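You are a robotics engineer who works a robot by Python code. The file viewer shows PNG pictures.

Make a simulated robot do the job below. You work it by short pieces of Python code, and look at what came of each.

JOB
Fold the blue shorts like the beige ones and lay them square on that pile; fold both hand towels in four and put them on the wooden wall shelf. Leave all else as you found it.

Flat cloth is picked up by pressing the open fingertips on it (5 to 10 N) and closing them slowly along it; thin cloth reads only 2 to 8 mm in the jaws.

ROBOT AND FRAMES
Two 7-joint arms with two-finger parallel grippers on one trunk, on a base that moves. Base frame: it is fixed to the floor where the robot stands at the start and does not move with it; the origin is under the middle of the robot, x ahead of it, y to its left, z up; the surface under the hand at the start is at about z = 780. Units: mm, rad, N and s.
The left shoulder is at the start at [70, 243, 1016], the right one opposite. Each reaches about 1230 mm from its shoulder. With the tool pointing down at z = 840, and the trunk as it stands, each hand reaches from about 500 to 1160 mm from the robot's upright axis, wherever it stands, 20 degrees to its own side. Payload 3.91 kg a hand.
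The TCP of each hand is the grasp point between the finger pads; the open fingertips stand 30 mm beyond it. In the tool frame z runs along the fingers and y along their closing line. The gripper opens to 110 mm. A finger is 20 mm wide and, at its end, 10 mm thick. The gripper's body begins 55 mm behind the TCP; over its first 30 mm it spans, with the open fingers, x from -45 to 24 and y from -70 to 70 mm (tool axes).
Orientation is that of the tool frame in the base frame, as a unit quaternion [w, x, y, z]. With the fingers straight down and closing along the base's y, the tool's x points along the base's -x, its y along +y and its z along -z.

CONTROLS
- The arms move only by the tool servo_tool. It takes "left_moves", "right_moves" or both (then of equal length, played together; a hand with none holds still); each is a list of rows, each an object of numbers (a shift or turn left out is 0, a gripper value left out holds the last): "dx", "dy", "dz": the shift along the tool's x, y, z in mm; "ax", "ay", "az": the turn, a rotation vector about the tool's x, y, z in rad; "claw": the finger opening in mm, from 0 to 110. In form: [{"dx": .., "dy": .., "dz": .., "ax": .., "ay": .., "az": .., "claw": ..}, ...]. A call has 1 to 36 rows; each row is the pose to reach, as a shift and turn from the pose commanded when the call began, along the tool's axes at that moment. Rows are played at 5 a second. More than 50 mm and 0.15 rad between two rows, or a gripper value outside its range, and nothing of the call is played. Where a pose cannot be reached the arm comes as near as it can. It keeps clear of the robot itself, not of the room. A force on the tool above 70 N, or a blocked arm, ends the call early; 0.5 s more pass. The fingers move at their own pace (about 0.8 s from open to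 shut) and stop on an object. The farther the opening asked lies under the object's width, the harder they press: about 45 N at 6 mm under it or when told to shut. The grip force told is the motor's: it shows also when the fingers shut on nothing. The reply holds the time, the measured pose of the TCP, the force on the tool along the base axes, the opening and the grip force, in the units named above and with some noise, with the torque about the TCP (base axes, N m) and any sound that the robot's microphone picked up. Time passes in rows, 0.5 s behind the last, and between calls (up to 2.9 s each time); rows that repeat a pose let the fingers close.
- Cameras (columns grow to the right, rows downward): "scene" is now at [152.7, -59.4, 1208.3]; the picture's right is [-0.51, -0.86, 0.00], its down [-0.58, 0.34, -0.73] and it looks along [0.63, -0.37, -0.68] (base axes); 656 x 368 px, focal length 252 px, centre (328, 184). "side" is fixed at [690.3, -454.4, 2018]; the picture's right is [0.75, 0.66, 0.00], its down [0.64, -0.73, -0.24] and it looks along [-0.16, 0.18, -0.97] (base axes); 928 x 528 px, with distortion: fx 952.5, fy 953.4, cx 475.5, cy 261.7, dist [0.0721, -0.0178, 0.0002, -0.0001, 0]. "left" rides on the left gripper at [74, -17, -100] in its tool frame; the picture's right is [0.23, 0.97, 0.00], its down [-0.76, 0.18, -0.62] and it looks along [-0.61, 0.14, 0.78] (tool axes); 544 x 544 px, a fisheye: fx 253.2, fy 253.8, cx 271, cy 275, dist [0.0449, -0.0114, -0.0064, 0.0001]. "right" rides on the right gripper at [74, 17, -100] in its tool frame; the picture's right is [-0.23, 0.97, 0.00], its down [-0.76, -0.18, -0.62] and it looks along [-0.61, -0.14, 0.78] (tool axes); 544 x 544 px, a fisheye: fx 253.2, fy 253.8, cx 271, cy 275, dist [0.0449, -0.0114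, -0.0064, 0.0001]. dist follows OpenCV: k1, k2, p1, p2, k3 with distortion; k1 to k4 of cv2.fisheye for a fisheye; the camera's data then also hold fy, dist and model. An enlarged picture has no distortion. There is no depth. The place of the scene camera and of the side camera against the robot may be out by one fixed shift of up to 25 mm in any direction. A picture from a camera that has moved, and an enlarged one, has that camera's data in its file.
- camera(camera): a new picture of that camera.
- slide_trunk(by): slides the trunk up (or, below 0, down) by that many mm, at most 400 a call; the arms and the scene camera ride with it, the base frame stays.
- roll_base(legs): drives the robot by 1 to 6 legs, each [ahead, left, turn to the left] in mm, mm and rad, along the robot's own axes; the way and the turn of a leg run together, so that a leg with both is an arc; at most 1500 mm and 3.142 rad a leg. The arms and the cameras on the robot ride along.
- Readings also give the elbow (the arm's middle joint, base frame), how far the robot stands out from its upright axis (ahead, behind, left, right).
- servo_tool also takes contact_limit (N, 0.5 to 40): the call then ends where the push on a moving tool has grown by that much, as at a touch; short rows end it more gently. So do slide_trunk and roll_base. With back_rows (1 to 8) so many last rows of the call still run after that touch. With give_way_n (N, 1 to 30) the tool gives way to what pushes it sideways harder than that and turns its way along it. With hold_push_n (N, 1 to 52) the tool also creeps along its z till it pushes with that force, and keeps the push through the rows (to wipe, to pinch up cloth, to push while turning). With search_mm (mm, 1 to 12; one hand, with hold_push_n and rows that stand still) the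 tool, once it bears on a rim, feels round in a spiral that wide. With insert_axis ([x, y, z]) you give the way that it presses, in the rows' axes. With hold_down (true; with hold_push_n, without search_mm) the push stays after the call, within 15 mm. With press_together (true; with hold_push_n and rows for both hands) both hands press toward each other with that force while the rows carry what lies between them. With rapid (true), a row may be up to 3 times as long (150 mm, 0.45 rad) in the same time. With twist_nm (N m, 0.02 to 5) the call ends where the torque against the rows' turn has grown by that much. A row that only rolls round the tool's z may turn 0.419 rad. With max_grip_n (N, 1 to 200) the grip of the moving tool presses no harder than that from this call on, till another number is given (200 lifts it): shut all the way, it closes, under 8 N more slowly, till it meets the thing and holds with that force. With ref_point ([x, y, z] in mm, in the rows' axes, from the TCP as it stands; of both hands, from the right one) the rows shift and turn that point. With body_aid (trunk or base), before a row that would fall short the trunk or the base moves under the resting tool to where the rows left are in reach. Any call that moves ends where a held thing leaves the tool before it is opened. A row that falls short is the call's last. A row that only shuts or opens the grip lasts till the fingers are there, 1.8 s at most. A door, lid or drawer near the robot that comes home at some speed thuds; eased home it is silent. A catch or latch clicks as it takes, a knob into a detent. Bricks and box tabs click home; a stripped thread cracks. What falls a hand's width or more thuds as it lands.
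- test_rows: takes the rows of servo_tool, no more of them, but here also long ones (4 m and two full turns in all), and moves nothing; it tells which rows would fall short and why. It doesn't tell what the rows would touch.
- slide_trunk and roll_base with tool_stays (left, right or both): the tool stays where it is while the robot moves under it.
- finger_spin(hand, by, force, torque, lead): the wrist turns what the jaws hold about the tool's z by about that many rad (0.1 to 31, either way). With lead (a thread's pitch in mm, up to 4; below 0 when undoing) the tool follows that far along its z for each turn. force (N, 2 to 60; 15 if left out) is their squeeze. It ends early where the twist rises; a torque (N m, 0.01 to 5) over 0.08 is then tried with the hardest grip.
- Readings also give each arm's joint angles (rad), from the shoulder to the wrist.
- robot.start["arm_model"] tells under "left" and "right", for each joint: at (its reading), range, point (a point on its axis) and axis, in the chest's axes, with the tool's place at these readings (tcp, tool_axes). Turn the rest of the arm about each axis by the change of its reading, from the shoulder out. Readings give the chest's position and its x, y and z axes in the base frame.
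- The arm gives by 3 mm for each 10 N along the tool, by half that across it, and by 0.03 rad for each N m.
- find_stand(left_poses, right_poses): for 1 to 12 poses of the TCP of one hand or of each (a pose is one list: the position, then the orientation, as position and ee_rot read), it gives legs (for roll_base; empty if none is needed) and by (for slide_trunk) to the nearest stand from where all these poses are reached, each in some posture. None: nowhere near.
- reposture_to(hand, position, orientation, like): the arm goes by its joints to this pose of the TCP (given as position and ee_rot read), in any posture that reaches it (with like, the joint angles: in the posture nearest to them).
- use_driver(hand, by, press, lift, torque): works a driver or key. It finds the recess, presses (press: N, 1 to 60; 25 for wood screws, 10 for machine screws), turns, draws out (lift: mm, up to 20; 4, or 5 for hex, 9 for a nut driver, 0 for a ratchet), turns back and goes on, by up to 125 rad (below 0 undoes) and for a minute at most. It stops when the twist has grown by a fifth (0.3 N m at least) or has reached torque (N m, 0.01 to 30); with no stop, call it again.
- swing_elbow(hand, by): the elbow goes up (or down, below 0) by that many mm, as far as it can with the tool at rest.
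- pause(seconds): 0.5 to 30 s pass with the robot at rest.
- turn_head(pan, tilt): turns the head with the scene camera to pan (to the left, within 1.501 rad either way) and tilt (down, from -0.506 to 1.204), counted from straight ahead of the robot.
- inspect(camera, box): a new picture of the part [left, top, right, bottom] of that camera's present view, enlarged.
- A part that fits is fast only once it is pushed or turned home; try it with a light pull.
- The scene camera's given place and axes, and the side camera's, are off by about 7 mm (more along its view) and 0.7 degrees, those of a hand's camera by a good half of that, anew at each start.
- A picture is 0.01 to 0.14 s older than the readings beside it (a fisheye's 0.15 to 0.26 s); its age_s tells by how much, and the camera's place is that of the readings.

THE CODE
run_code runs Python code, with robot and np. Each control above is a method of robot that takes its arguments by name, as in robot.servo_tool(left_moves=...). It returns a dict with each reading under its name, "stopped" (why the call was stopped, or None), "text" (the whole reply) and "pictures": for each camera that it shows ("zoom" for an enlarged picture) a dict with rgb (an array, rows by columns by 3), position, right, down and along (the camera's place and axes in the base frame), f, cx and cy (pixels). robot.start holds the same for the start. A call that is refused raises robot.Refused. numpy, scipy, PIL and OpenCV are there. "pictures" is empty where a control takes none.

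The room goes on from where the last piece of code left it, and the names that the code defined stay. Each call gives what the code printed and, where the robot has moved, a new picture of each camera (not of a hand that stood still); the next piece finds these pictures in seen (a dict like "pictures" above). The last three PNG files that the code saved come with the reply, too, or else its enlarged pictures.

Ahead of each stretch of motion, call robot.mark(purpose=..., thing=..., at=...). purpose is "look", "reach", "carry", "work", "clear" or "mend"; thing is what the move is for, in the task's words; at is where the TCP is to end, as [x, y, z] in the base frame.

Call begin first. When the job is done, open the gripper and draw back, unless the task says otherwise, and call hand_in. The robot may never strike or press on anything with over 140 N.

Request:
begin()

```text
The code runs in /workdir/runs/start0.
clock: 0.0
left_position: [709.4, -16.5, 954.9]
left_ee_rot: [-0.001, 0.0, 1.0, 0.001]
left_wrist_force: [0.0, 0.0, 0.0]
left_moment: [0.0, 0.0, 0.0]
left_opening: 110.0
left_grip_force: 0.1
left_joint angles: [1.695, 0.487, -1.464, 1.831, 1.714, -1.696, 1.36]
left_elbow: [561.1, 463.0, 1081.0]
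right_position: [583.2, -660.5, 934.0]
right_ee_rot: [0.0, 0.002, 1.0, -0.001]
right_wrist_force: [0.0, 0.0, 0.0]
right_moment: [0.0, 0.0, 0.0]
right_opening: 110.0
right_grip_force: 0.0
right_joint angles: [0.101, 1.52, 0.166, 1.909, 1.604, -1.833, 0.346]
right_elbow: [109.0, -783.0, 998.0]
trunk travel left (down, up): [-461.0, 479.0]
robot x, y, heading: [1.2, -2.2, 0.005]
stands out: [760.0, 270.0, 540.0, 860.0]
chest position: [8.1, -3.9, 1015.1]
chest axes: [[1.0, 0.0002, -0.008], [-0.0002, 1.0, 0.0038], [0.008, -0.0038, 1.0]]
head pan, tilt: [-0.532, 0.737]
at 0 s; pictures: scene, right, left, side
```

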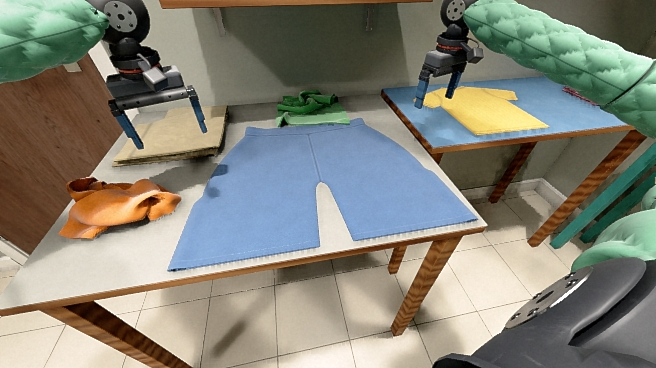

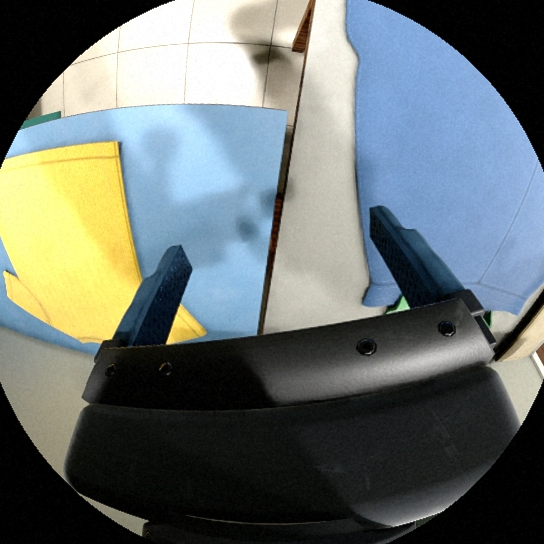

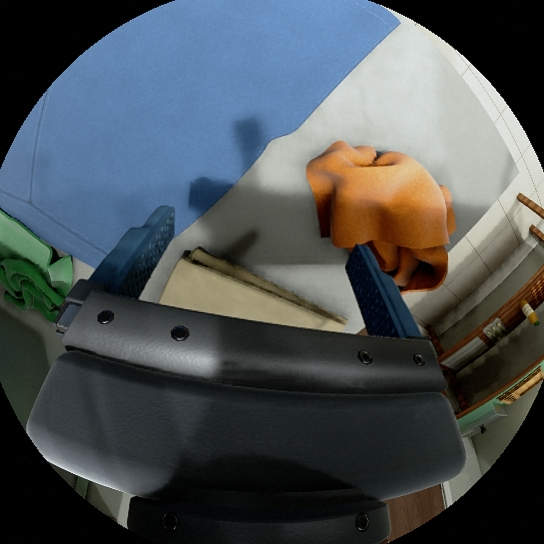

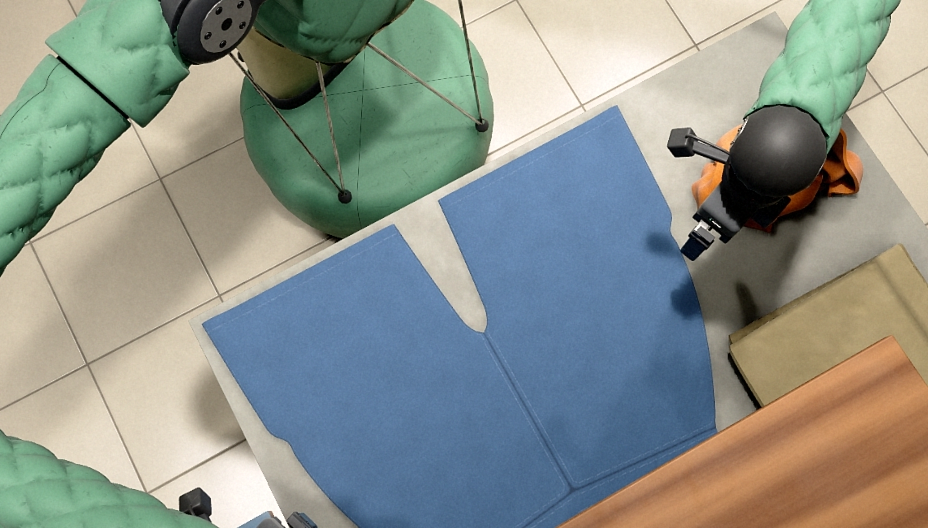

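```python
import pickle, os
from PIL import Image
print(os.getcwd())
S=robot.start
for k,v in S.items():
    if k not in('pictures','text'): print(k, v)
for c,p in S['pictures'].items():
    print(c,{k:(v if k!='rgb' else v.shape) for k,v in p.items()})
a=robot.inspect(camera='scene',box=[40,80,260,260])
b=robot.inspect(camera='scene',box=[240,60,400,160])
c=robot.inspect(camera='scene',box=[140,0,460,130])
```

```text
/workdir/runs/start0
stopped None
clock 0.0
left_position [709.4, -16.5, 954.9]
left_ee_rot [-0.001, 0.0, 1.0, 0.001]
left_wrist_force [0.0, 0.0, 0.0]
left_moment [0.0, 0.0, 0.0]
left_opening 110.0
left_grip_force 0.1
left_joint angles [1.695, 0.487, -1.464, 1.831, 1.714, -1.696, 1.36]
left_elbow [561.1, 463.0, 1081.0]
right_position [583.2, -660.5, 934.0]
right_ee_rot [0.0, 0.002, 1.0, -0.001]
right_wrist_force [0.0, 0.0, 0.0]
right_moment [0.0, 0.0, 0.0]
right_opening 110.0
right_grip_force 0.0
right_joint angles [0.101, 1.52, 0.166, 1.909, 1.604, -1.833, 0.346]
right_elbow [109.0, -783.0, 998.0]
trunk travel left (down, up) [-461.0, 479.0]
robot x, y, heading [1.2, -2.2, 0.005]
stands out [760.0, 270.0, 540.0, 860.0]
chest position [8.1, -3.9, 1015.1]
chest axes [[1.0, 0.0002, -0.008], [-0.0002, 1.0, 0.0038], [0.008, -0.0038, 1.0]]
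head pan, tilt [-0.532, 0.737]
arm_model {'left': {'at': [1.69489, 0.4873, -1.46398, 1.83102, 1.71426, -1.69716, 1.35891], 'range': [[-1.15192, 2.96706], [-0.40143, 2.56563], [-2.56563, 2.56563], [0.03491, 2.51327], [-2.86234, 2.86234], [-2.00713, 2.00713], [-3.00197, 3.00197]], 'point': [[61.9, 159.8, 0.6], [61.9, 246.4, 0.3], [204.0, 322.4, 18.9], [552.2, 467.2, 68.6], [621.0, 320.9, 95.9], [691.2, -8.1, 141.7], [692.1, -8.4, 86.8]], 'axis': [[0.0, -1.0, 0.0038], [-0.1317, 0.0038, 0.9913], [-0.876, -0.4686, -0.1146], [0.1804, -0.0979, -0.9787], [-0.207, 0.969, -0.1351], [-0.9775, -0.2107, -0.013], [-0.0147, 0.0062, 0.9999]], 'slides': [False, False, False, False, False, False, False], 'tcp': [694.0, -9.2, -48.2], 'tool_axes': [[-0.9999, -0.0003, -0.0147], [-0.0002, 1.0, -0.0062], [0.0147, -0.0062, -0.9999]]}, 'right': {'at': [0.10053, 1.52036, 0.16528, 1.90991, 1.60448, -1.8326, 0.34488], 'range': [[-1.15192, 2.96706], [-0.40143, 2.56563], [-2.56563, 2.56563], [0.03491, 2.51327], [-2.86234, 2.86234], [-2.00713, 2.00713], [-3.00197, 3.00197]], 'point': [[61.9, -152.0, 1.8], [61.9, -238.6, 2.2], [62.8, -400.7, -5.4], [100.6, -779.1, -12.9], [257.4, -762.2, 32.0], [565.0, -651.7, 123.8], [565.8, -652.2, 68.8]], 'axis': [[0.0, -1.0, 0.0038], [-0.9941, -0.0004, -0.1083], [0.0054, -0.9989, -0.0464], [-0.2703, -0.0461, 0.9617], [0.9061, 0.3255, 0.2703], [0.3343, -0.9423, 0.0138], [0.016, -0.009, -0.9998]], 'slides': [False, False, False, False, False, False, False], 'tcp': [568.0, -653.4, -66.2], 'tool_axes': [[-0.9999, 0.0039, -0.016], [0.004, 1.0, -0.009], [0.016, -0.009, -0.9998]]}}
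scene {'position': array([ 152.7,  -59.4, 1208.3]), 'right': array([-5.072e-01, -8.618e-01,  8.000e-04]), 'down': array([-0.5849,  0.3436, -0.7348]), 'along': array([ 0.633 , -0.3731, -0.6783]), 'f': 252.2, 'cx': 328.0, 'cy': 184.0, 'age_s': 0.015, 'rgb': (368, 656, 3)}
right {'position': array([ 509.1, -643.4, 1034.7]), 'right': array([ 0.2293,  0.9733, -0.0012]), 'down': array([ 0.7607, -0.1785,  0.624 ]), 'along': array([ 0.6072, -0.1441, -0.7814]), 'f': 253.2, 'cx': 271.0, 'cy': 275.0, 'fy': 253.8, 'dist': array([ 0.0449, -0.0114, -0.0064,  0.0001]), 'model': 'fisheye', 'age_s': 0.229, 'rgb': (544, 544, 3)}
left {'position': array([ 635.2,  -34.4, 1055.7]), 'right': array([-0.2291,  0.9734,  0.0014]), 'down': array([0.7616, 0.1784, 0.623 ]), 'along': array([ 0.6062,  0.1438, -0.7823]), 'f': 253.2, 'cx': 271.0, 'cy': 275.0, 'fy': 253.8, 'dist': array([ 0.0449, -0.0114, -0.0064,  0.0001]), 'model': 'fisheye', 'age_s': 0.165, 'rgb': (544, 544, 3)}
side {'position': array([ 690.3, -454.4, 2018. ]), 'right': array([0.7515, 0.6597, 0.    ]), 'down': array([ 0.6404, -0.7295, -0.2402]), 'along': array([-0.1585,  0.1805, -0.9707]), 'f': 952.5, 'cx': 475.5, 'cy': 261.7, 'fy': 953.4, 'dist': array([ 0.0721, -0.0178,  0.0002, -0.0001,  0.    ]), 'model': 'radial', 'age_s': 0.037, 'rgb': (528, 928, 3)}
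at 0 s; pictures: 002_zoom.png, 003_zoom.png, 004_zoom.png
```

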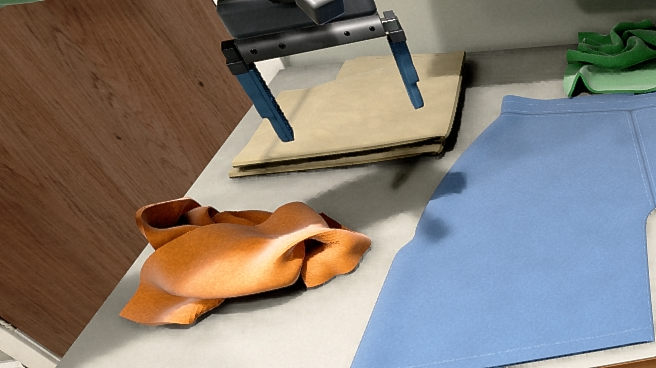

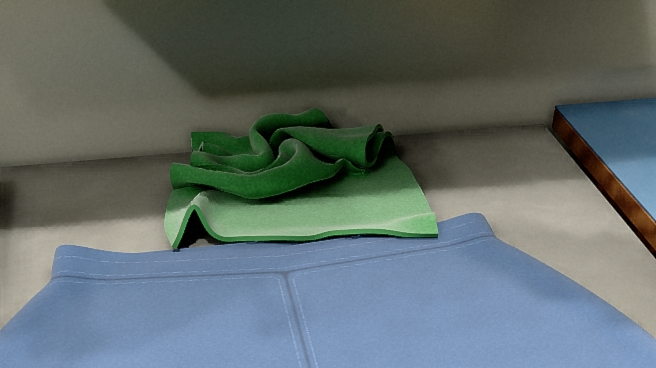

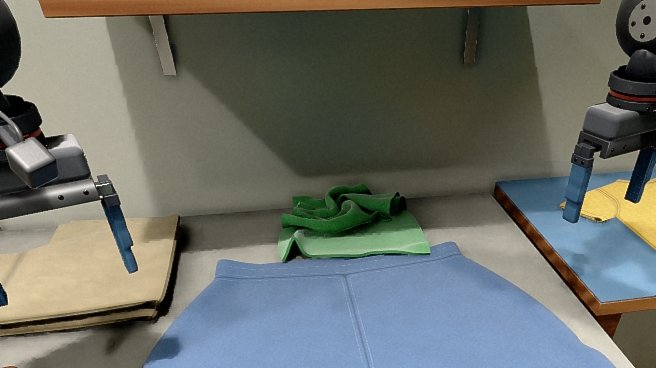

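```python
import cv2, numpy as np
from PIL import Image, ImageDraw
from scipy.spatial.transform import Rotation as Rot
np.set_printoptions(precision=3,suppress=True,linewidth=160)
def camR(p): 
    return np.array([p['right'],p['down'],p['along']],float)
def proj(p,P):
    P=np.atleast_2d(np.array(P,float)); X=(P-np.array(p['position']))@camR(p).T
    fx=p['f'];fy=p.get('fy',fx); m=p.get('model')
    if m=='fisheye':
        r=np.hypot(X[:,0],X[:,1])+1e-9; th=np.arctan2(r,X[:,2]); k=p['dist']
        td=th*(1+k[0]*th**2+k[1]*th**4+k[2]*th**6+k[3]*th**8)
        x=X[:,0]/r*td;y=X[:,1]/r*td
        bad=th>1.35
    else:
        z=np.where(X[:,2]>1,X[:,2],1e-3);x=X[:,0]/z;y=X[:,1]/z; bad=X[:,2]<=1
        if m=='radial':
            k=p['dist'];r2=x*x+y*y;d=1+k[0]*r2+k[1]*r2**2+k[4]*r2**3
            bad=bad|(r2>1)
            x,y=x*d+2*k[2]*x*y+k[3]*(r2+2*x*x), y*d+k[2]*(r2+2*y*y)+2*k[3]*x*y
    uv=np.stack([fx*x+p['cx'],fy*y+p['cy']],1); uv[bad]=-1e4
    return uv
def ray(p,uv):
    uv=np.atleast_2d(np.array(uv,float));fx=p['f'];fy=p.get('fy',fx);m=p.get('model')
    K=np.array([[fx,0,p['cx']],[0,fy,p['cy']],[0,0,1.]])
    if m=='fisheye':
        x=(uv[:,0]-p['cx'])/fx;y=(uv[:,1]-p['cy'])/fy;td=np.hypot(x,y)+1e-9;th=td.copy();k=p['dist']
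        for i in range(30): th=td/(1+k[0]*th**2+k[1]*th**4+k[2]*th**6+k[3]*th**8)
        d=np.stack([x/td*np.sin(th),y/td*np.sin(th),np.cos(th)],1)
    else:
        if m=='radial': n=cv2.undistortPoints(uv.reshape(-1,1,2),K,np.array(p['dist'],float)).reshape(-1,2)
        else: n=np.stack([(uv[:,0]-p['cx'])/fx,(uv[:,1]-p['cy'])/fy],1)
        d=np.c_[n,np.ones(len(n))]
    d=d@camR(p);return d/np.linalg.norm(d,axis=1,keepdims=True)
def onz(p,uv,z=780):
    d=ray(p,uv);o=np.array(p['position']);t=(z-o[2])/d[:,2];return o+d*t[:,None]
def tri(obs):
    A=np.zeros((3,3));b=np.zeros(3);L=[]
    for p,uv in obs:
        d=ray(p,uv)[0];o=np.array(p['position']);M=np.eye(3)-np.outer(d,d);A+=M;b+=M@o;L.append((M,o))
    X=np.linalg.solve(A,b);return X,[round(float(np.linalg.norm(M@(X-o))),1) for M,o in L]
P0=S['pictures']
pts={'hemL_out':((167,270),(617,105)),'hemL_in':((320,246),(439,200)),'hemR_in':((353,240),(395,224)),'hemR_out':((477,219),(202,324)),'crotch':((320,181),(482,333)),'waistseam':((308,134),(570,489)),'waistL':((245,135),(716,428)),'tableR':((487,227),(189,320))}
for k,(a,b) in pts.items():
    print(k,tri([(P0['scene'],a),(P0['side'],b)]),onz(P0['scene'],a)[0],onz(P0['side'],b)[0])
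print(onz(P0['side'],[(778,11),(927,224),(300,528)]))
print(onz(P0['scene'],[(0,309),(381,94),(130,112)]))
```

```text
hemL_out (array([490.294,  70.33 , 793.202]), [1.6, 1.6]) [501.716  76.193 780.   ] [488.068  74.216 780.   ]
hemL_in (array([ 397.769, -190.438,  788.044]), [3.8, 3.8]) [ 404.654 -189.687  780.   ] [ 393.859 -192.036  780.   ]
hemR_in (array([ 376.521, -254.207,  787.472]), [4.5, 4.5]) [ 383.22  -253.974  780.   ] [ 371.812 -256.555  780.   ]
hemR_out (array([ 283.622, -518.862,  785.466]), [8.3, 8.3]) [ 291.205 -517.78   780.   ] [ 274.348 -523.603  780.   ]
crotch (array([ 562.398, -285.787,  786.063]), [7.0, 7.0]) [ 572.34  -283.182  780.   ] [ 558.189 -291.026  780.   ]
waistseam (array([ 774.856, -361.141,  785.422]), [7.1, 7.1]) [ 787.233 -359.209  780.   ] [ 771.801 -366.993  780.   ]
waistL (array([ 862.512, -184.454,  790.429]), [3.8, 3.8]) [ 882.971 -184.29   780.   ] [ 862.711 -185.859  780.   ]
tableR (array([ 262.705, -527.624,  775.405]), [7.0, 7.0]) [ 266.569 -516.905  780.   ] [ 257.874 -530.941  780.   ]
[[ 568.951  332.608  780.   ]
 [ 906.057  211.514  780.   ]
 [ 548.971 -624.175  780.   ]]
[[ 564.257  317.384  780.   ]
 [ 909.736 -756.385  780.   ]
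 [1246.548  128.113  780.   ]]
at 0 s; pictures: none, as the robot has not moved
```

```python
TH=-0.3455
U=np.array([np.cos(TH),np.sin(TH),0]);V=np.array([-np.sin(TH),np.cos(TH),0]);Z=np.array([0,0,1.])
def W(u,v,z=780): return u*U+v*V+z*Z
def T(P): 
    P=np.array(P,float);return np.stack([P@U,P@V,P@Z],-1)
def ortho(p,u0=380,u1=1250,v0=-500,v1=560,z=782,s=1.0,name=None,grid=50,marks=None):
    us=np.arange(u1,u0,-1/s);vs=np.arange(v1,v0,-1/s)
    uu,vv=np.meshgrid(us,vs,indexing='ij')
    P=uu[...,None]*U+vv[...,None]*V+z*Z
    uv=proj(p,P.reshape(-1,3)).reshape(len(us),len(vs),2).astype(np.float32)
    im=cv2.remap(np.ascontiguousarray(p['rgb']),uv[...,0],uv[...,1],cv2.INTER_CUBIC)
    if grid:
        ov=im.copy()
        for u in range(int(np.ceil(u0/grid))*grid,int(u1),grid):
            r=int(round((u1-u)*s));cv2.line(ov,(0,r),(im.shape[1],r),(255,255,0),1)
        for v in range(int(np.ceil(v0/grid))*grid,int(v1),grid):
            c=int(round((v1-v)*s));cv2.line(ov,(c,0),(c,im.shape[0]),(255,255,0),1)
        im=cv2.addWeighted(ov,0.25,im,0.75,0)
        for u in range(int(np.ceil(u0/grid))*grid,int(u1),grid):
            r=int(round((u1-u)*s));cv2.putText(im,str(u),(2,r-2),0,0.4,(255,0,0),1)
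        for v in range(int(np.ceil(v0/grid))*grid,int(v1),grid):
            c=int(round((v1-v)*s));cv2.putText(im,str(v),(c+2,12),0,0.4,(255,0,0),1)
    if marks is not None:
        for m in marks: cv2.circle(im,(int((v1-m[1])*s),int((u1-m[0])*s)),4,(255,0,255),1)
    if name: Image.fromarray(im).save(name)
    return im
ortho(P0['scene'],name='o1.png');ortho(P0['side'],name='o2.png');ortho(P0['left'],name='o3.png');
```

```text
at 0 s; pictures: o1.png, o2.png, o3.png
```

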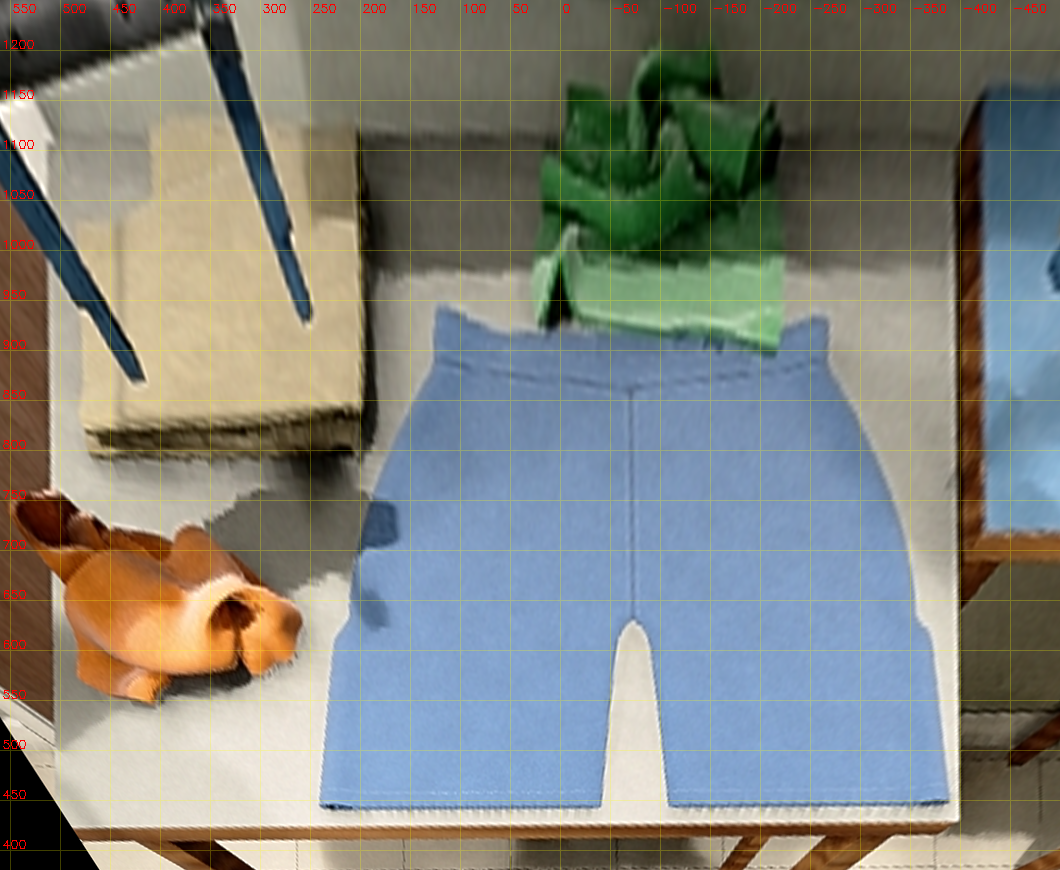

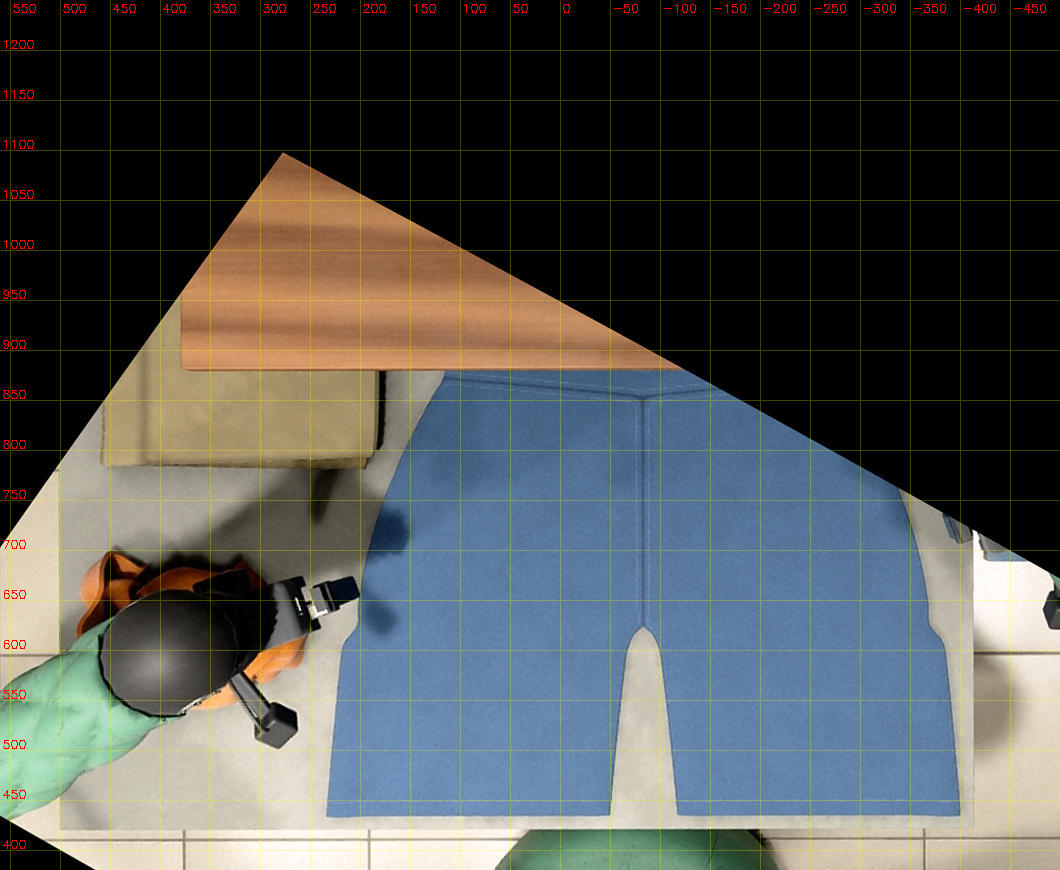

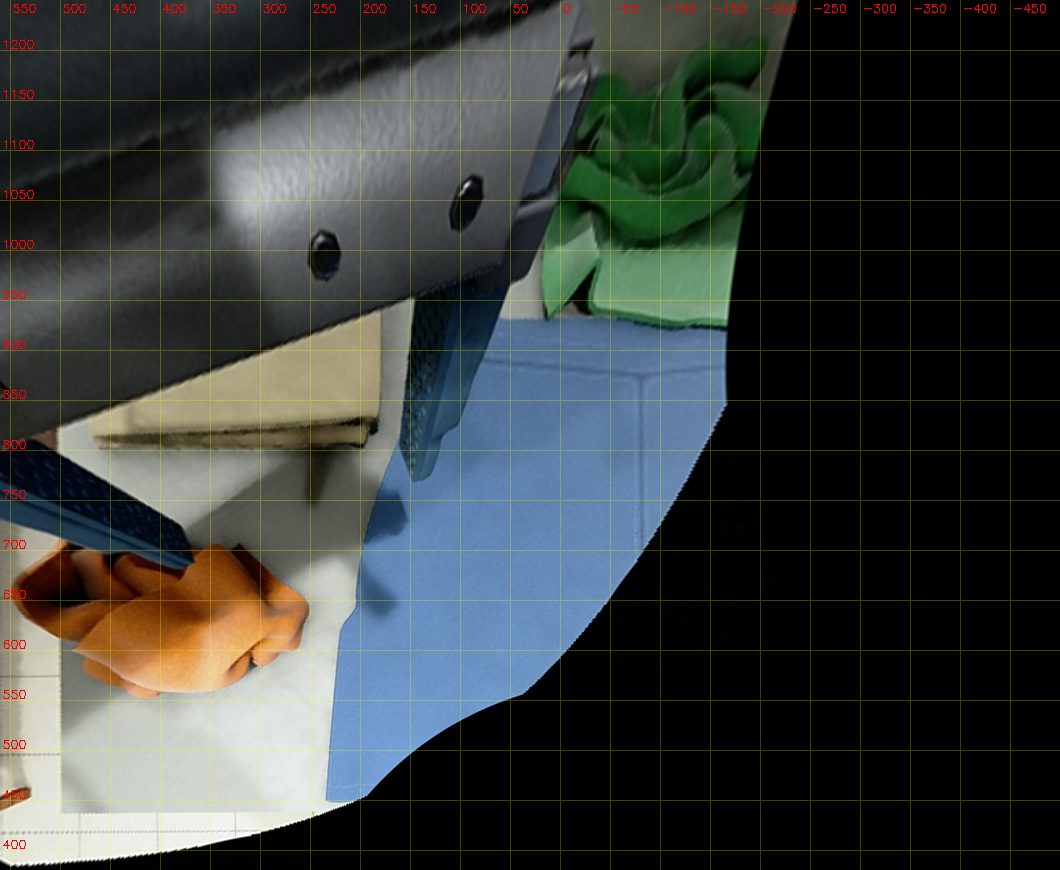

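```python
a=robot.inspect(camera='scene',box=[105,95,240,175])
b=robot.inspect(camera='side',box=[700,220,928,420])
c=robot.inspect(camera='left',box=[150,220,360,350])
```

```text
at 0 s; pictures: 005_zoom.png, 006_zoom.png, 007_zoom.png
```

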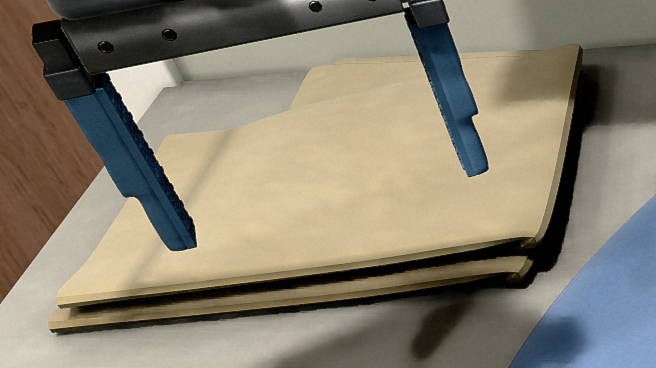

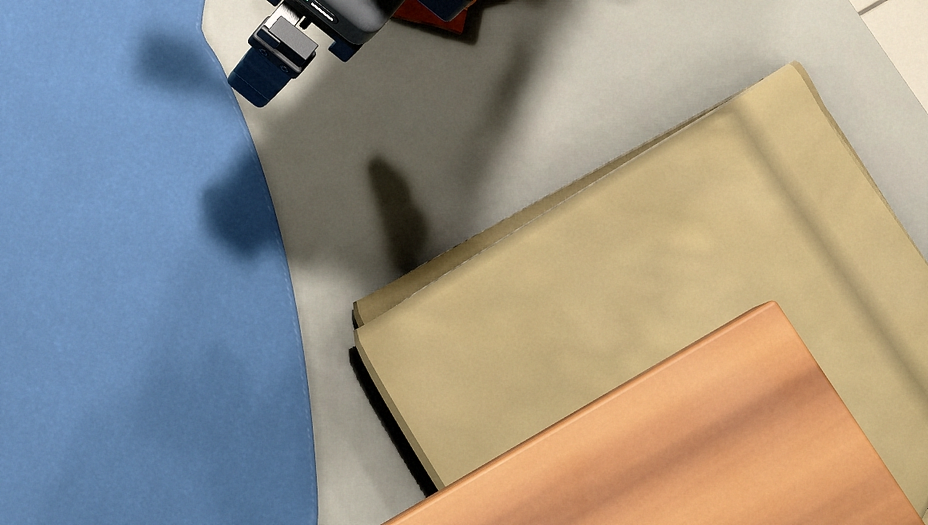

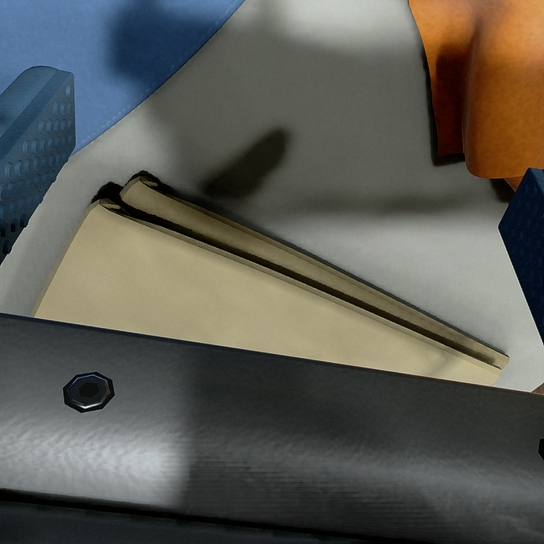

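```python
a=robot.inspect(camera='scene',box=[400,50,640,160])
b=robot.inspect(camera='left',box=[290,130,470,310])
c=robot.inspect(camera='scene',box=[265,80,365,136])
```

```text
at 0 s; pictures: 008_zoom.png, 009_zoom.png, 010_zoom.png
```

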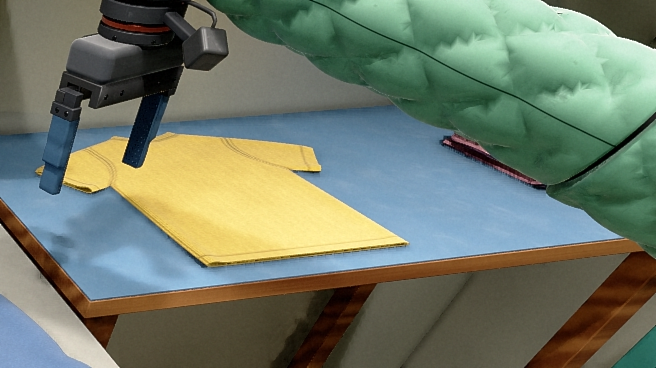

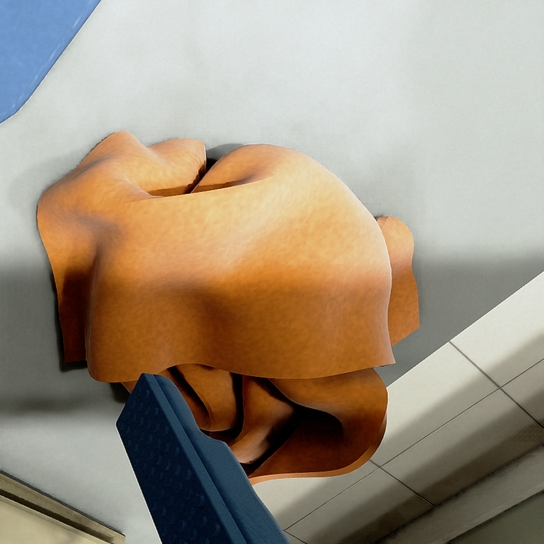

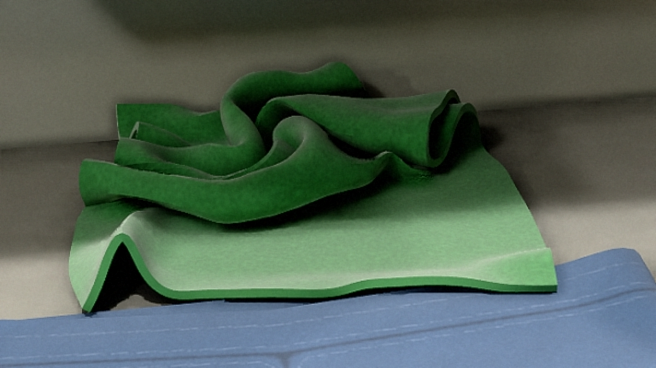

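```python
def crop(p,box,s=6,name='c.png',grid=10):
    im=Image.fromarray(p['rgb']).crop(box).resize(((box[2]-box[0])*s,(box[3]-box[1])*s),Image.BICUBIC)
    d=ImageDraw.Draw(im)
    for x in range(int(np.ceil(box[0]/grid))*grid,box[2],grid):
        X=(x-box[0]+.5)*s;d.line([X,0,X,6],fill='red');
        if x%(2*grid)==0:d.text((X+2,6),str(x),fill='red')
    for y in range(int(np.ceil(box[1]/grid))*grid,box[3],grid):
        Y=(y-box[1]+.5)*s;d.line([0,Y,6,Y],fill='red');
        if y%(2*grid)==0:d.text((8,Y-4),str(y),fill='red')
    im.save(name)
# front edge of shelf: side ray of its left top corner against the scene ray of its lower corner
for z in range(1150,1330,20):
    print(z,T(onz(P0['side'],(891,336),z))[0],T(onz(P0['scene'],(162,8.5),z-22))[0],T(onz(P0['scene'],(432,2),z-22))[0])
ortho(P0['right'],u0=380,u1=1200,v0=-800,v1=100,name='o1.png')
crop(P0['scene'],(140,0,300,60),name='c1.png');crop(P0['scene'],(340,0,500,60),name='c2.png')
```

```text
1150 [ 858.972  207.193 1150.   ] [ 790.817  198.606 1128.   ] [ 776.303 -347.904 1128.   ]
1170 [ 857.692  197.954 1170.   ] [ 634.647  148.1   1148.   ] [ 623.747 -262.293 1148.   ]
1190 [ 856.411  188.716 1190.   ] [ 478.476   97.594 1168.   ] [ 471.192 -176.682 1168.   ]
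1210 [ 855.131  179.477 1210.   ] [ 322.306   47.088 1188.   ] [ 318.637  -91.071 1188.   ]
1230 [ 853.85   170.238 1230.   ] [ 166.136   -3.418 1208.   ] [ 166.082   -5.46  1208.   ]
1250 [ 852.57  161.   1250.  ] [   9.965  -53.924 1228.   ] [  13.526   80.152 1228.   ]
1270 [ 851.289  151.761 1270.   ] [-146.205 -104.43  1248.   ] [-139.029  165.763 1248.   ]
1290 [ 850.009  142.522 1290.   ] [-302.375 -154.936 1268.   ] [-291.584  251.374 1268.   ]
1310 [ 848.728  133.284 1310.   ] [-458.546 -205.442 1288.   ] [-444.14   336.985 1288.   ]
at 0 s; pictures: o1.png, c1.png, c2.png
```

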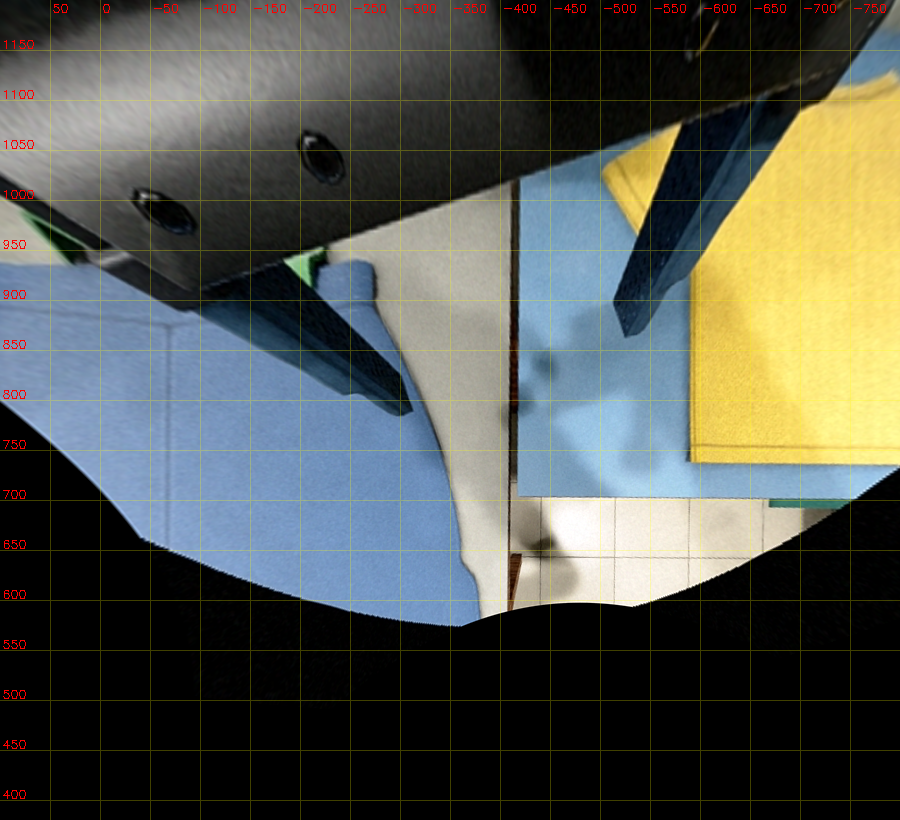

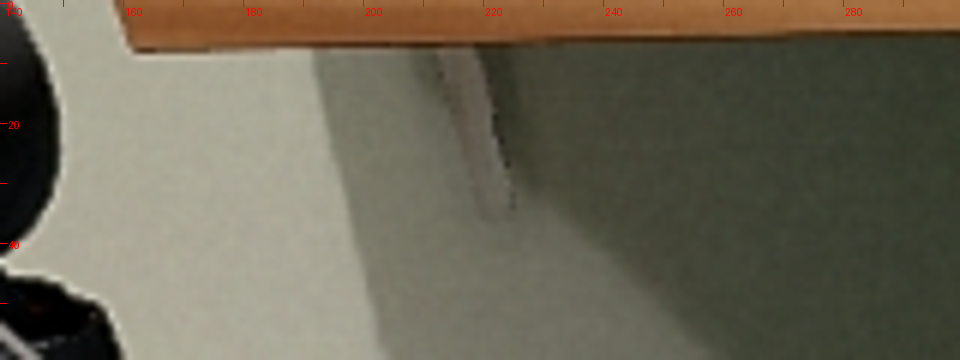

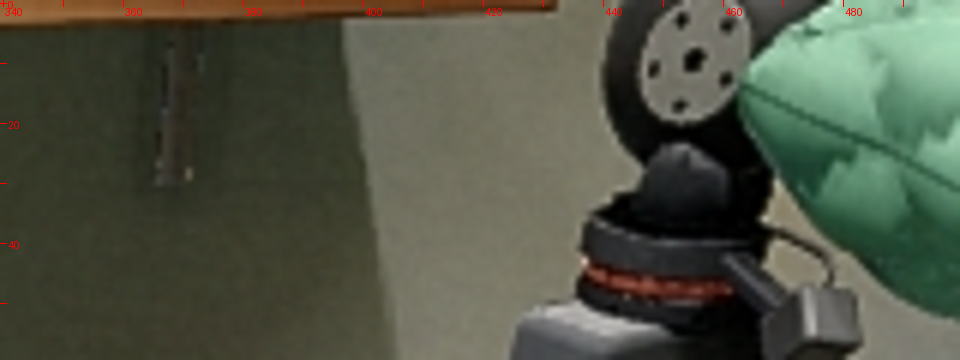

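```python
AM=S['arm_model']
def fk(h,q,chest=None):
    m=AM[h];R=np.eye(3);t=np.zeros(3);pts=[];axs=[]
    for i in range(7):
        a=np.array(m['axis'][i]);a=a/np.linalg.norm(a);p=np.array(m['point'][i])
        pts.append(R@p+t);axs.append(R@a)
        Ri=Rot.from_rotvec(a*(q[i]-m['at'][i])).as_matrix()
        t=R@(p-Ri@p)+t;R=R@Ri
    tcp=R@np.array(m['tcp'])+t;Rt=R@np.array(m['tool_axes']).T
    pts=np.array(pts);axs=np.array(axs)
    if chest is not None:
        c,Rc=chest;return Rc@tcp+c,Rc@Rt,pts@Rc.T+c,axs@Rc.T
    return tcp,Rt,pts,axs
def chest_of(r): return np.array(r['chest position']),np.array(r['chest axes']).T
def q2R(q): return Rot.from_quat([q[1],q[2],q[3],q[0]]).as_matrix()
def R2q(R):
    q=Rot.from_matrix(R).as_quat();return [float(q[3]),float(q[0]),float(q[1]),float(q[2])]
for h in('left','right'):
    a=fk(h,S[h+'_joint angles'],chest_of(S));print(a[0],S[h+'_position']);print(T(a[2]))
RD=np.array([-U,V,-Z]).T   # fingers down, closing along v, camera on the robot's side
def ori(yaw=0,fwd=0,side=0):
    # yaw about z; fwd: fingers lean to +u; side: fingers lean to +v (both in table axes, after the yaw)
    return Rot.from_rotvec(U*side).as_matrix()@Rot.from_rotvec(-V*fwd).as_matrix()@Rot.from_rotvec(Z*yaw).as_matrix()@RD
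print(T(ori(0,.5,0)[:,2]),T(ori(0,0,.5)[:,2]))
print(T(onz(P0['scene'],[(553,246),(533,245),(398,333),(495,200),(545,193)],0)))
print(T(S['left_position']),T(S['right_position']))
cmd={h:(np.array(S[h+'_position'],float),q2R(S[h+'_ee_rot'])) for h in('left','right')}
def row(h,p,R,claw=None):
    p0,R0=cmd[h];d=R0.T@(np.array(p)-p0);a=Rot.from_matrix(R0.T@R).as_rotvec()
    r=dict(dx=float(d[0]),dy=float(d[1]),dz=float(d[2]),ax=float(a[0]),ay=float(a[1]),az=float(a[2]))
    if claw is not None:r['claw']=float(claw)
    return r
t=robot.test_rows(right_moves=[row('right',W(460,-370,880),ori())],left_moves=[row('left',W(700,-200,900),ori(0,.5))])
print({k:v for k,v in t.items()})
```

```text
[701.75  -13.165 961.365] [709.4, -16.5, 954.9]
[[  13.036  170.394 1015.812]
 [ -16.311  251.871 1015.841]
 [  91.827  371.477 1033.612]
 [ 370.87   625.57  1081.119]
 [ 485.381  511.181 1107.312]
 [ 663.233  225.341 1151.29 ]
 [ 663.748  225.369 1096.383]]
[ 575.854 -657.413  942.333] [583.2, -660.5, 934.0]
[[ 118.702 -122.96  1015.827]
 [ 148.05  -204.437 1015.898]
 [ 203.767 -356.629 1007.617]
 [ 367.496 -699.821  998.285]
 [ 509.711 -630.993 1042.184]
 [ 762.583 -423.186 1132.362]
 [ 763.067 -423.319 1077.354]]
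[ 0.479 -0.    -0.878] [ 0.     0.479 -0.878]
[[  716.646 -1387.525     0.   ]
 [  742.987 -1282.758     0.   ]
 [  464.307  -368.603     0.   ]
 [ 1092.737 -1304.26      0.   ]
 [ 1088.543 -1682.638     0.   ]]
[673.067 224.726 954.9  ] [ 772.426 -423.958  934.   ]
{'stopped': None, 'text': 'right hand would fall short: row 1 (row 1: joint 4, 6 at its end (1 is at the shoulder); short by 41.0 mm and 0.035 rad; the last pose is in reach with the trunk moved by -150.0 mm; with body_aid the robot looks for a place from which the rows are in reach)', 'right hand would fall short': 'row 1 (row 1: joint 4, 6 at its end (1 is at the shoulder); short by 41.0 mm and 0.035 rad; the last pose is in reach with the trunk moved by -150.0 mm; with body_aid the robot looks for a place from which the rows are in reach)', 'pictures': {}}
at 0 s; pictures: scene, side
```

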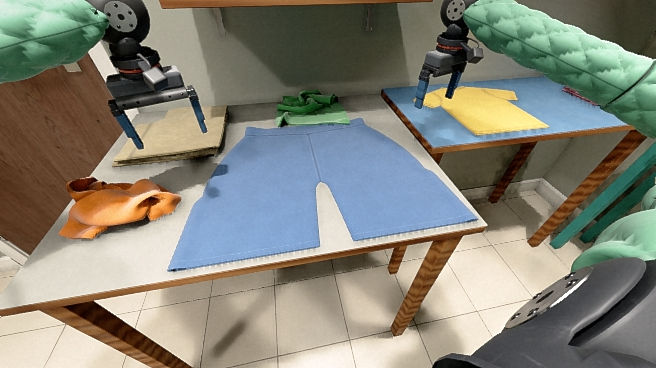

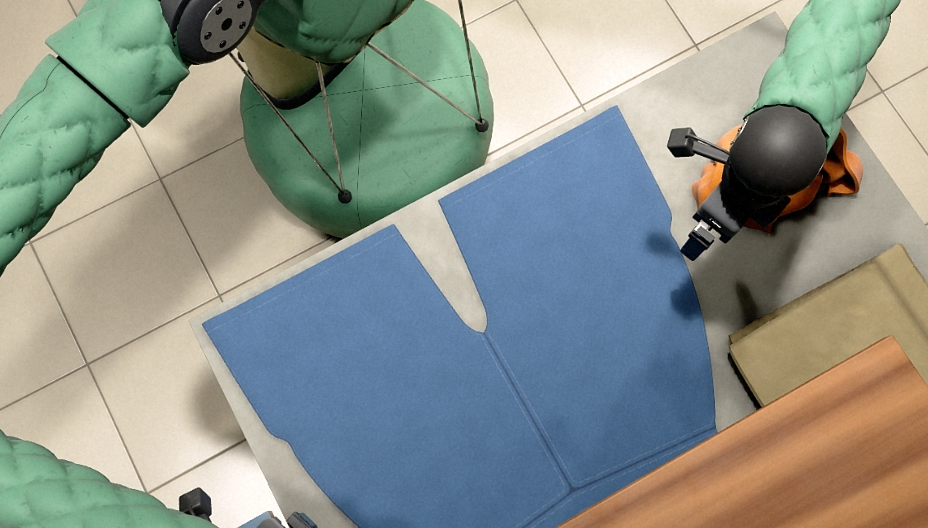

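```python
LIM={h:np.array(AM[h]['range']) for h in AM}
def ik(h,q,p,R,chest,it=40,qref=None):
    q=np.array(q,float);lo,hi=LIM[h].T
    for k in range(it):
        t,Rt,pts,axs=fk(h,q,chest)
        e=np.r_[(p-t)/400,Rot.from_matrix(R@Rt.T).as_rotvec()]
        if np.linalg.norm(e)<1e-3 and k>3:break
        J=np.r_[np.cross(axs,t-pts).T/400,axs.T]
        Ji=J.T@np.linalg.inv(J@J.T+1e-3*np.eye(6))
        g=np.where(q<lo+.3,lo+.3-q,0)+np.where(q>hi-.3,hi-.3-q,0)
        if qref is not None:g=g+0.05*(qref-q)
        dq=Ji@e+(np.eye(7)-Ji@J)@g*.5
        n=np.abs(dq).max()
        if n>.25:dq*=.25/n
        q=np.clip(q+dq,lo,hi)
    t,Rt,pts,axs=fk(h,q,chest)
    return q,np.linalg.norm(p-t)+200*np.linalg.norm(Rot.from_matrix(R@Rt.T).as_rotvec()),pts,t,Rt
def chest_at(u,v,hd,z=1015):
    Rc=Rot.from_rotvec(Z*(hd+TH)).as_matrix();return W(u,v,z)+Rc@np.array([7,0,0]),Rc
def spheres(pts,t,Rt):
    L=[]
    for a,b,r0,r1,n in((pts[1],pts[3],85,75,6),(pts[3],pts[5],70,48,7),(pts[5],t-Rt[:,2]*75,48,50,3)):
        for s in np.linspace(0,1,n):L.append(np.r_[a+(b-a)*s,r0+(r1-r0)*s])
    L.append(np.r_[t+Rt@np.array([80,0,-108]),28])
    for s in(-1,1):L.append(np.r_[t+Rt@np.array([-10,s*45,-72]),33])
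    return np.array(L)
SHELF=[(865,1120),(-410,225),(1110,1150)]
def boxd(Pt,box):
    lo=np.array([b[0] for b in box]);hi=np.array([b[1] for b in box]);return np.linalg.norm(np.maximum(0,np.maximum(lo-Pt,Pt-hi)),axis=-1)
def clear(sl,sr):
    d=np.linalg.norm(sl[:,None,:3]-sr[None,:,:3],axis=2)-sl[:,None,3]-sr[None,:,3]
    a=np.r_[sl,sr];Pt=T(a[:,:3])
    return d.min(),(boxd(Pt,SHELF)-a[:,3]).min(),(boxd(Pt,[(430,1120),(-1300,505),(740,782)])-a[:,3]).min(),(1115-Pt[:,0]-a[:,3]).min()
def sim(chest,PL,PR,q0=None,verbose=False):
    q={h:np.array((q0 or S)[h+'_joint angles']) for h in AM};qr={h:q[h].copy() for h in q};worst=np.array([0,9,1e4,1e4,1e4,1e4.__float__()])
    for a,b in zip(PL,PR):
        o={};errs=[];mar=[]
        for h,x in(('left',a),('right',b)):
            q[h],e,pts,t,Rt=ik(h,q[h],x[0],x[1],chest);o[h]=spheres(pts,t,Rt);errs.append(e);mar.append(np.minimum(q[h]-LIM[h][:,0],LIM[h][:,1]-q[h]).min())
            if verbose:print(h[0],q[h].round(2),T(pts[3]).round(),round(e),end=' ')
        c=clear(o['left'],o['right'])
        if verbose:print(np.round(c))
        worst=np.r_[max(worst[0],max(errs)),min(worst[1],min(mar)),np.minimum(worst[2:],c)]
    return worst
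def fold1(n=6):
    PL=[];PR=[]
    for s in np.linspace(0,1,n):
        a=np.pi*s
        PL.append((W(905,-75-170*np.cos(a),808+110*np.sin(a)),ori(0,.5,0)))
        PR.append((W(470,-75-290*np.cos(a),812+180*np.sin(a)),ori(0,0,0)))
    return PL,PR
import time;t0=time.time()
PL,PR=fold1(5)
for ub,vb in((0,0),(-100,0),(-100,150),(-180,0),(0,200)):
  for hd in(0.0,-.3,-.6):
    print(ub,vb,hd,sim(chest_at(ub,vb,hd),PL,PR).round(2))
print(time.time()-t0)
```

```text
0 0 0.0 [  0.34   0.04  97.81   8.99  41.79 195.96]
0 0 -0.3 [525.44   0.   223.15   9.    41.82 195.96]
0 0 -0.6 [687.4    0.   264.81   9.    41.82 195.96]
-100 0 0.0 [350.52   0.   121.44   8.98  41.76 195.96]
-100 0 -0.3 [553.07   0.   226.13   8.99  41.78 195.96]
-100 0 -0.6 [732.1    0.   308.22   8.99  41.8  195.96]
-100 150 0.0 [1739.4     0.    259.91  -31.32   33.28   86.52]
-100 150 -0.3 [365.82   0.   186.7    8.99  41.82 195.96]
-100 150 -0.6 [558.13   0.   270.54   9.    41.82 195.96]
-180 0 0.0 [371.06   0.    89.22   8.96  39.4  195.96]
-180 0 -0.3 [588.4    0.   202.1    8.98  41.77 195.96]
-180 0 -0.6 [778.53   0.   315.     8.98  41.82 195.96]
0 200 0.0 [ 87.85   0.   148.34   8.99  40.09 159.26]
0 200 -0.3 [266.06   0.   191.43   9.    41.82 195.96]
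0 200 -0.6 [441.03   0.   251.95   9.    41.8  195.96]
0.6322228908538818
at 0 s; pictures: none, as the robot has not moved
```

```python
print(sim(chest_at(0,0,0),PL,PR,verbose=True))
print(sim(chest_at(-100,0,-.3),PL,PR,verbose=True))
for h in AM:
    p=np.array(AM[h]['point']);print(np.linalg.norm(p[3]-p[1]),np.linalg.norm(p[5]-p[3]),np.linalg.norm(np.array(AM[h]['tcp'])-p[5]))
```

```text
l [ 1.57  0.   -1.67  1.23  1.12 -1.33  1.3 ] [ 610.  210. 1015.] 0 r [ 0.44  1.26 -0.38  2.46  1.46 -1.84  1.  ] [ 177. -750.  874.] 0 [252.  97.  42. 196.]
l [ 1.64  0.1  -1.62  1.32  1.18 -1.39  1.27] [ 609.  261. 1057.] 0 r [ 1.11  1.11 -0.76  2.46  1.77 -1.97  1.31] [ 316. -713.  929.] 0 [240.  29. 111. 196.]
l [ 1.68  0.31 -1.6   1.49  1.21 -1.4   1.22] [ 593.  374. 1074.] 0 r [ 1.51  0.66 -1.1   2.37  1.86 -1.9   1.75] [ 517. -544. 1012.] 0 [192.   9. 152. 196.]
l [ 1.65  0.5  -1.62  1.62  1.19 -1.35  1.16] [ 559.  476. 1054.] 0 r [ 1.57  0.26 -1.34  2.16  1.71 -1.76  1.92] [ 601. -343. 1031.] 0 [129.  29. 120. 196.]
l [ 1.57  0.58 -1.66  1.65  1.12 -1.26  1.16] [ 541.  513. 1016.] 0 r [ 1.46  0.12 -1.52  2.05  1.5  -1.65  1.92] [ 608. -265.  964.] 0 [ 98.  97.  42. 196.]
[  0.341   0.039  97.806   8.993  41.795 195.958]
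l [ 1.55  0.33 -1.64  1.19  1.12 -1.32  1.24] [ 580.  197. 1008.] 0 r [-0.9   2.51  0.69  2.09  1.89 -0.96  0.81] [ 159. -643. 1279.] 0 [252.  97.  42. 196.]
l [ 1.63  0.43 -1.61  1.28  1.17 -1.38  1.2 ] [ 579.  247. 1046.] 0 r [-0.85  2.54  0.93  2.09  2.03 -1.16  0.9 ] [ 154. -623. 1311.] 0 [231.  29. 120. 196.]
l [ 1.66  0.63 -1.6   1.44  1.19 -1.4   1.14] [ 560.  356. 1059.] 0 r [-1.01  2.57  1.31  2.03  2.04 -1.31  1.24] [ 204. -620. 1264.] 154 [226.   9. 152. 196.]
l [ 1.63  0.82 -1.61  1.55  1.18 -1.34  1.08] [ 525.  454. 1041.] 0 r [-1.09  2.57  1.36  2.02  1.95 -1.21  1.56] [ 221. -625. 1232.] 412 [261.  29. 120. 196.]
l [ 1.56  0.9  -1.64  1.58  1.13 -1.24  1.07] [ 507.  488. 1009.] 0 r [-1.15  2.57  1.28  2.05  1.74 -1.09  1.79] [ 233. -629. 1204.] 553 [287.  97.  42. 196.]
[553.072   0.    226.129   8.988  41.779 195.958]
542.0439281091525 500.5743700989894 189.9238268359186
542.0940416569804 500.584668163139 190.0312868977106
at 0 s; pictures: none, as the robot has not moved
```

```python
from scipy.spatial.transform import Slerp
def lerp(a,b,s): return (a[0]+(b[0]-a[0])*s, Rot.from_rotvec(Rot.from_matrix(b[1]@a[1].T).as_rotvec()*s).as_matrix()@a[1])
def sim2(chest,PL,PR,q0=None,verbose=False,lead=8):
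    q0=q0 or last;q={}
    for h,P in(('left',PL),('right',PR)):
        qq=np.array(q0[h+'_joint angles']);t,Rt,_,_=fk(h,qq,chest)
        for s in np.linspace(0,1,lead+1)[1:]:
            x=lerp((t,Rt),P[0],s);qq=ik(h,qq,x[0],x[1],chest)[0]
        q[h+'_joint angles']=qq
    return sim(chest,PL,PR,q,verbose)
last=S
PL,PR=fold1(7)
for ub,vb in((0,0),(-60,0),(-120,0),(-60,100),(-120,100),(0,100)):
  for hd in(0.345,0.15,0.0,-.2):
    print(ub,vb,hd,sim2(chest_at(ub,vb,hd),PL,PR).round(2))
```

```text
0 0 0.345 [119.7    0.    57.61   8.99  38.94 171.38]
0 0 0.15 [248.13   0.    86.26   8.99  41.82 195.96]
0 0 0.0 [345.08   0.   123.24   8.99  41.82 195.96]
0 0 -0.2 [467.42   0.   189.82   9.    41.82 195.96]
-60 0 0.345 [195.78   0.    26.25   8.99  35.   144.69]
-60 0 0.15 [240.29   0.    76.87   8.98  41.82 195.96]
-60 0 0.0 [345.62   0.   128.41   8.99  41.82 195.96]
-60 0 -0.2 [477.52   0.   195.45   8.99  41.82 195.96]
-120 0 0.345 [398.43   0.   -14.64 -10.03  26.57 126.33]
-120 0 0.15 [241.14   0.    55.48   8.97  40.47 177.43]
-120 0 0.0 [354.32   0.   117.48   8.98  41.82 195.96]
-120 0 -0.2 [494.91   0.   185.97   8.98  41.82 195.96]
-60 100 0.345 [344.91   0.    43.61 -15.81  29.61 130.38]
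-60 100 0.15 [163.87   0.    83.4    8.99  37.11 136.87]
-60 100 0.0 [213.04   0.   117.67   8.99  41.82 195.96]
-60 100 -0.2 [348.26   0.   176.65   8.99  41.82 195.96]
-120 100 0.345 [400.71   0.   -11.55 -12.96  27.16 162.17]
-120 100 0.15 [1869.16    0.    250.47  -49.     35.25   91.02]
-120 100 0.0 [222.16   0.    95.67   8.98  39.37 177.82]
-120 100 -0.2 [368.03   0.   162.31   8.99  41.82 195.96]
0 100 0.345 [291.18   0.    89.8   -9.73  29.56 109.48]
0 100 0.15 [120.26   0.   105.9    8.99  41.17 187.27]
0 100 0.0 [212.94   0.   127.88   8.99  41.82 195.96]
0 100 -0.2 [336.49   0.   173.     9.    41.82 195.96]
at 0 s; pictures: none, as the robot has not moved
```

```python
QF={'left_joint angles':[1.6,.5,-1.55,1.6,1.5,-1.5,1.3],'right_joint angles':[1.4,.8,-1.3,2.1,1.6,-1.7,1.4]}
for ub,vb in((0,0),(-60,0),(-120,0),(-60,100),(-120,100),(0,100),(-60,-80)):
  for hd in(0.15,0.0,-.2,-.4):
    print(ub,vb,hd,sim2(chest_at(ub,vb,hd),PL,PR,QF).round(2))
```

```text
0 0 0.15 [  9.7    0.    96.25   8.99  41.82 195.96]
0 0 0.0 [  0.05   0.05  97.72   8.99  41.82 195.96]
0 0 -0.2 [  0.04   0.15  80.05   9.    41.82 195.96]
0 0 -0.4 [  0.03   0.14  54.58   9.    41.82 195.96]
-60 0 0.15 [  0.06   0.11  58.82   8.98  41.82 195.96]
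-60 0 0.0 [  0.04   0.17  80.36   8.99  41.82 195.96]
-60 0 -0.2 [  0.04   0.22  94.4    8.99  41.82 195.96]
-60 0 -0.4 [  0.04   0.14  72.08   8.99  41.82 195.96]
-120 0 0.15 [ 54.11   0.    17.42   8.97  40.48 177.43]
-120 0 0.0 [  0.05   0.19  41.67   8.98  41.82 195.96]
-120 0 -0.2 [  0.05   0.22  67.14   8.98  41.82 195.96]
-120 0 -0.4 [  0.04   0.13  83.52   8.99  41.82 195.96]
-60 100 0.15 [163.87   0.    80.56   8.99  37.1  136.87]
-60 100 0.0 [  0.06   0.11 105.26   8.99  41.82 195.96]
-60 100 -0.2 [  0.04   0.2  129.41   8.99  41.82 195.96]
-60 100 -0.4 [  0.05   0.22 114.61   9.    41.82 195.96]
-120 100 0.15 [1867.99    0.    251.07  -49.     35.75   91.07]
-120 100 0.0 [165.69   0.    63.71   8.98  37.14 135.41]
-120 100 -0.2 [  0.05   0.2   93.05   8.99  41.82 195.96]
-120 100 -0.4 [  0.05   0.22 113.91   8.99  41.82 195.96]
0 100 0.15 [ 19.     0.   118.98   8.99  41.17 187.27]
0 100 0.0 [  0.06   0.08 135.4    8.99  41.82 195.96]
0 100 -0.2 [  0.04   0.18 126.02   9.    41.82 195.96]
0 100 -0.4 [  0.04   0.22  95.58   9.    41.82 195.96]
-60 -80 0.15 [  0.05   0.08  34.42   8.98  41.82 195.96]
-60 -80 0.0 [  0.04   0.15  54.11   8.98  41.82 195.96]
-60 -80 -0.2 [  0.03   0.19  67.54   8.99  41.82 195.96]
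-60 -80 -0.4 [  6.16   0.    42.87   8.99  41.82 195.96]
at 0 s; pictures: none, as the robot has not moved
```

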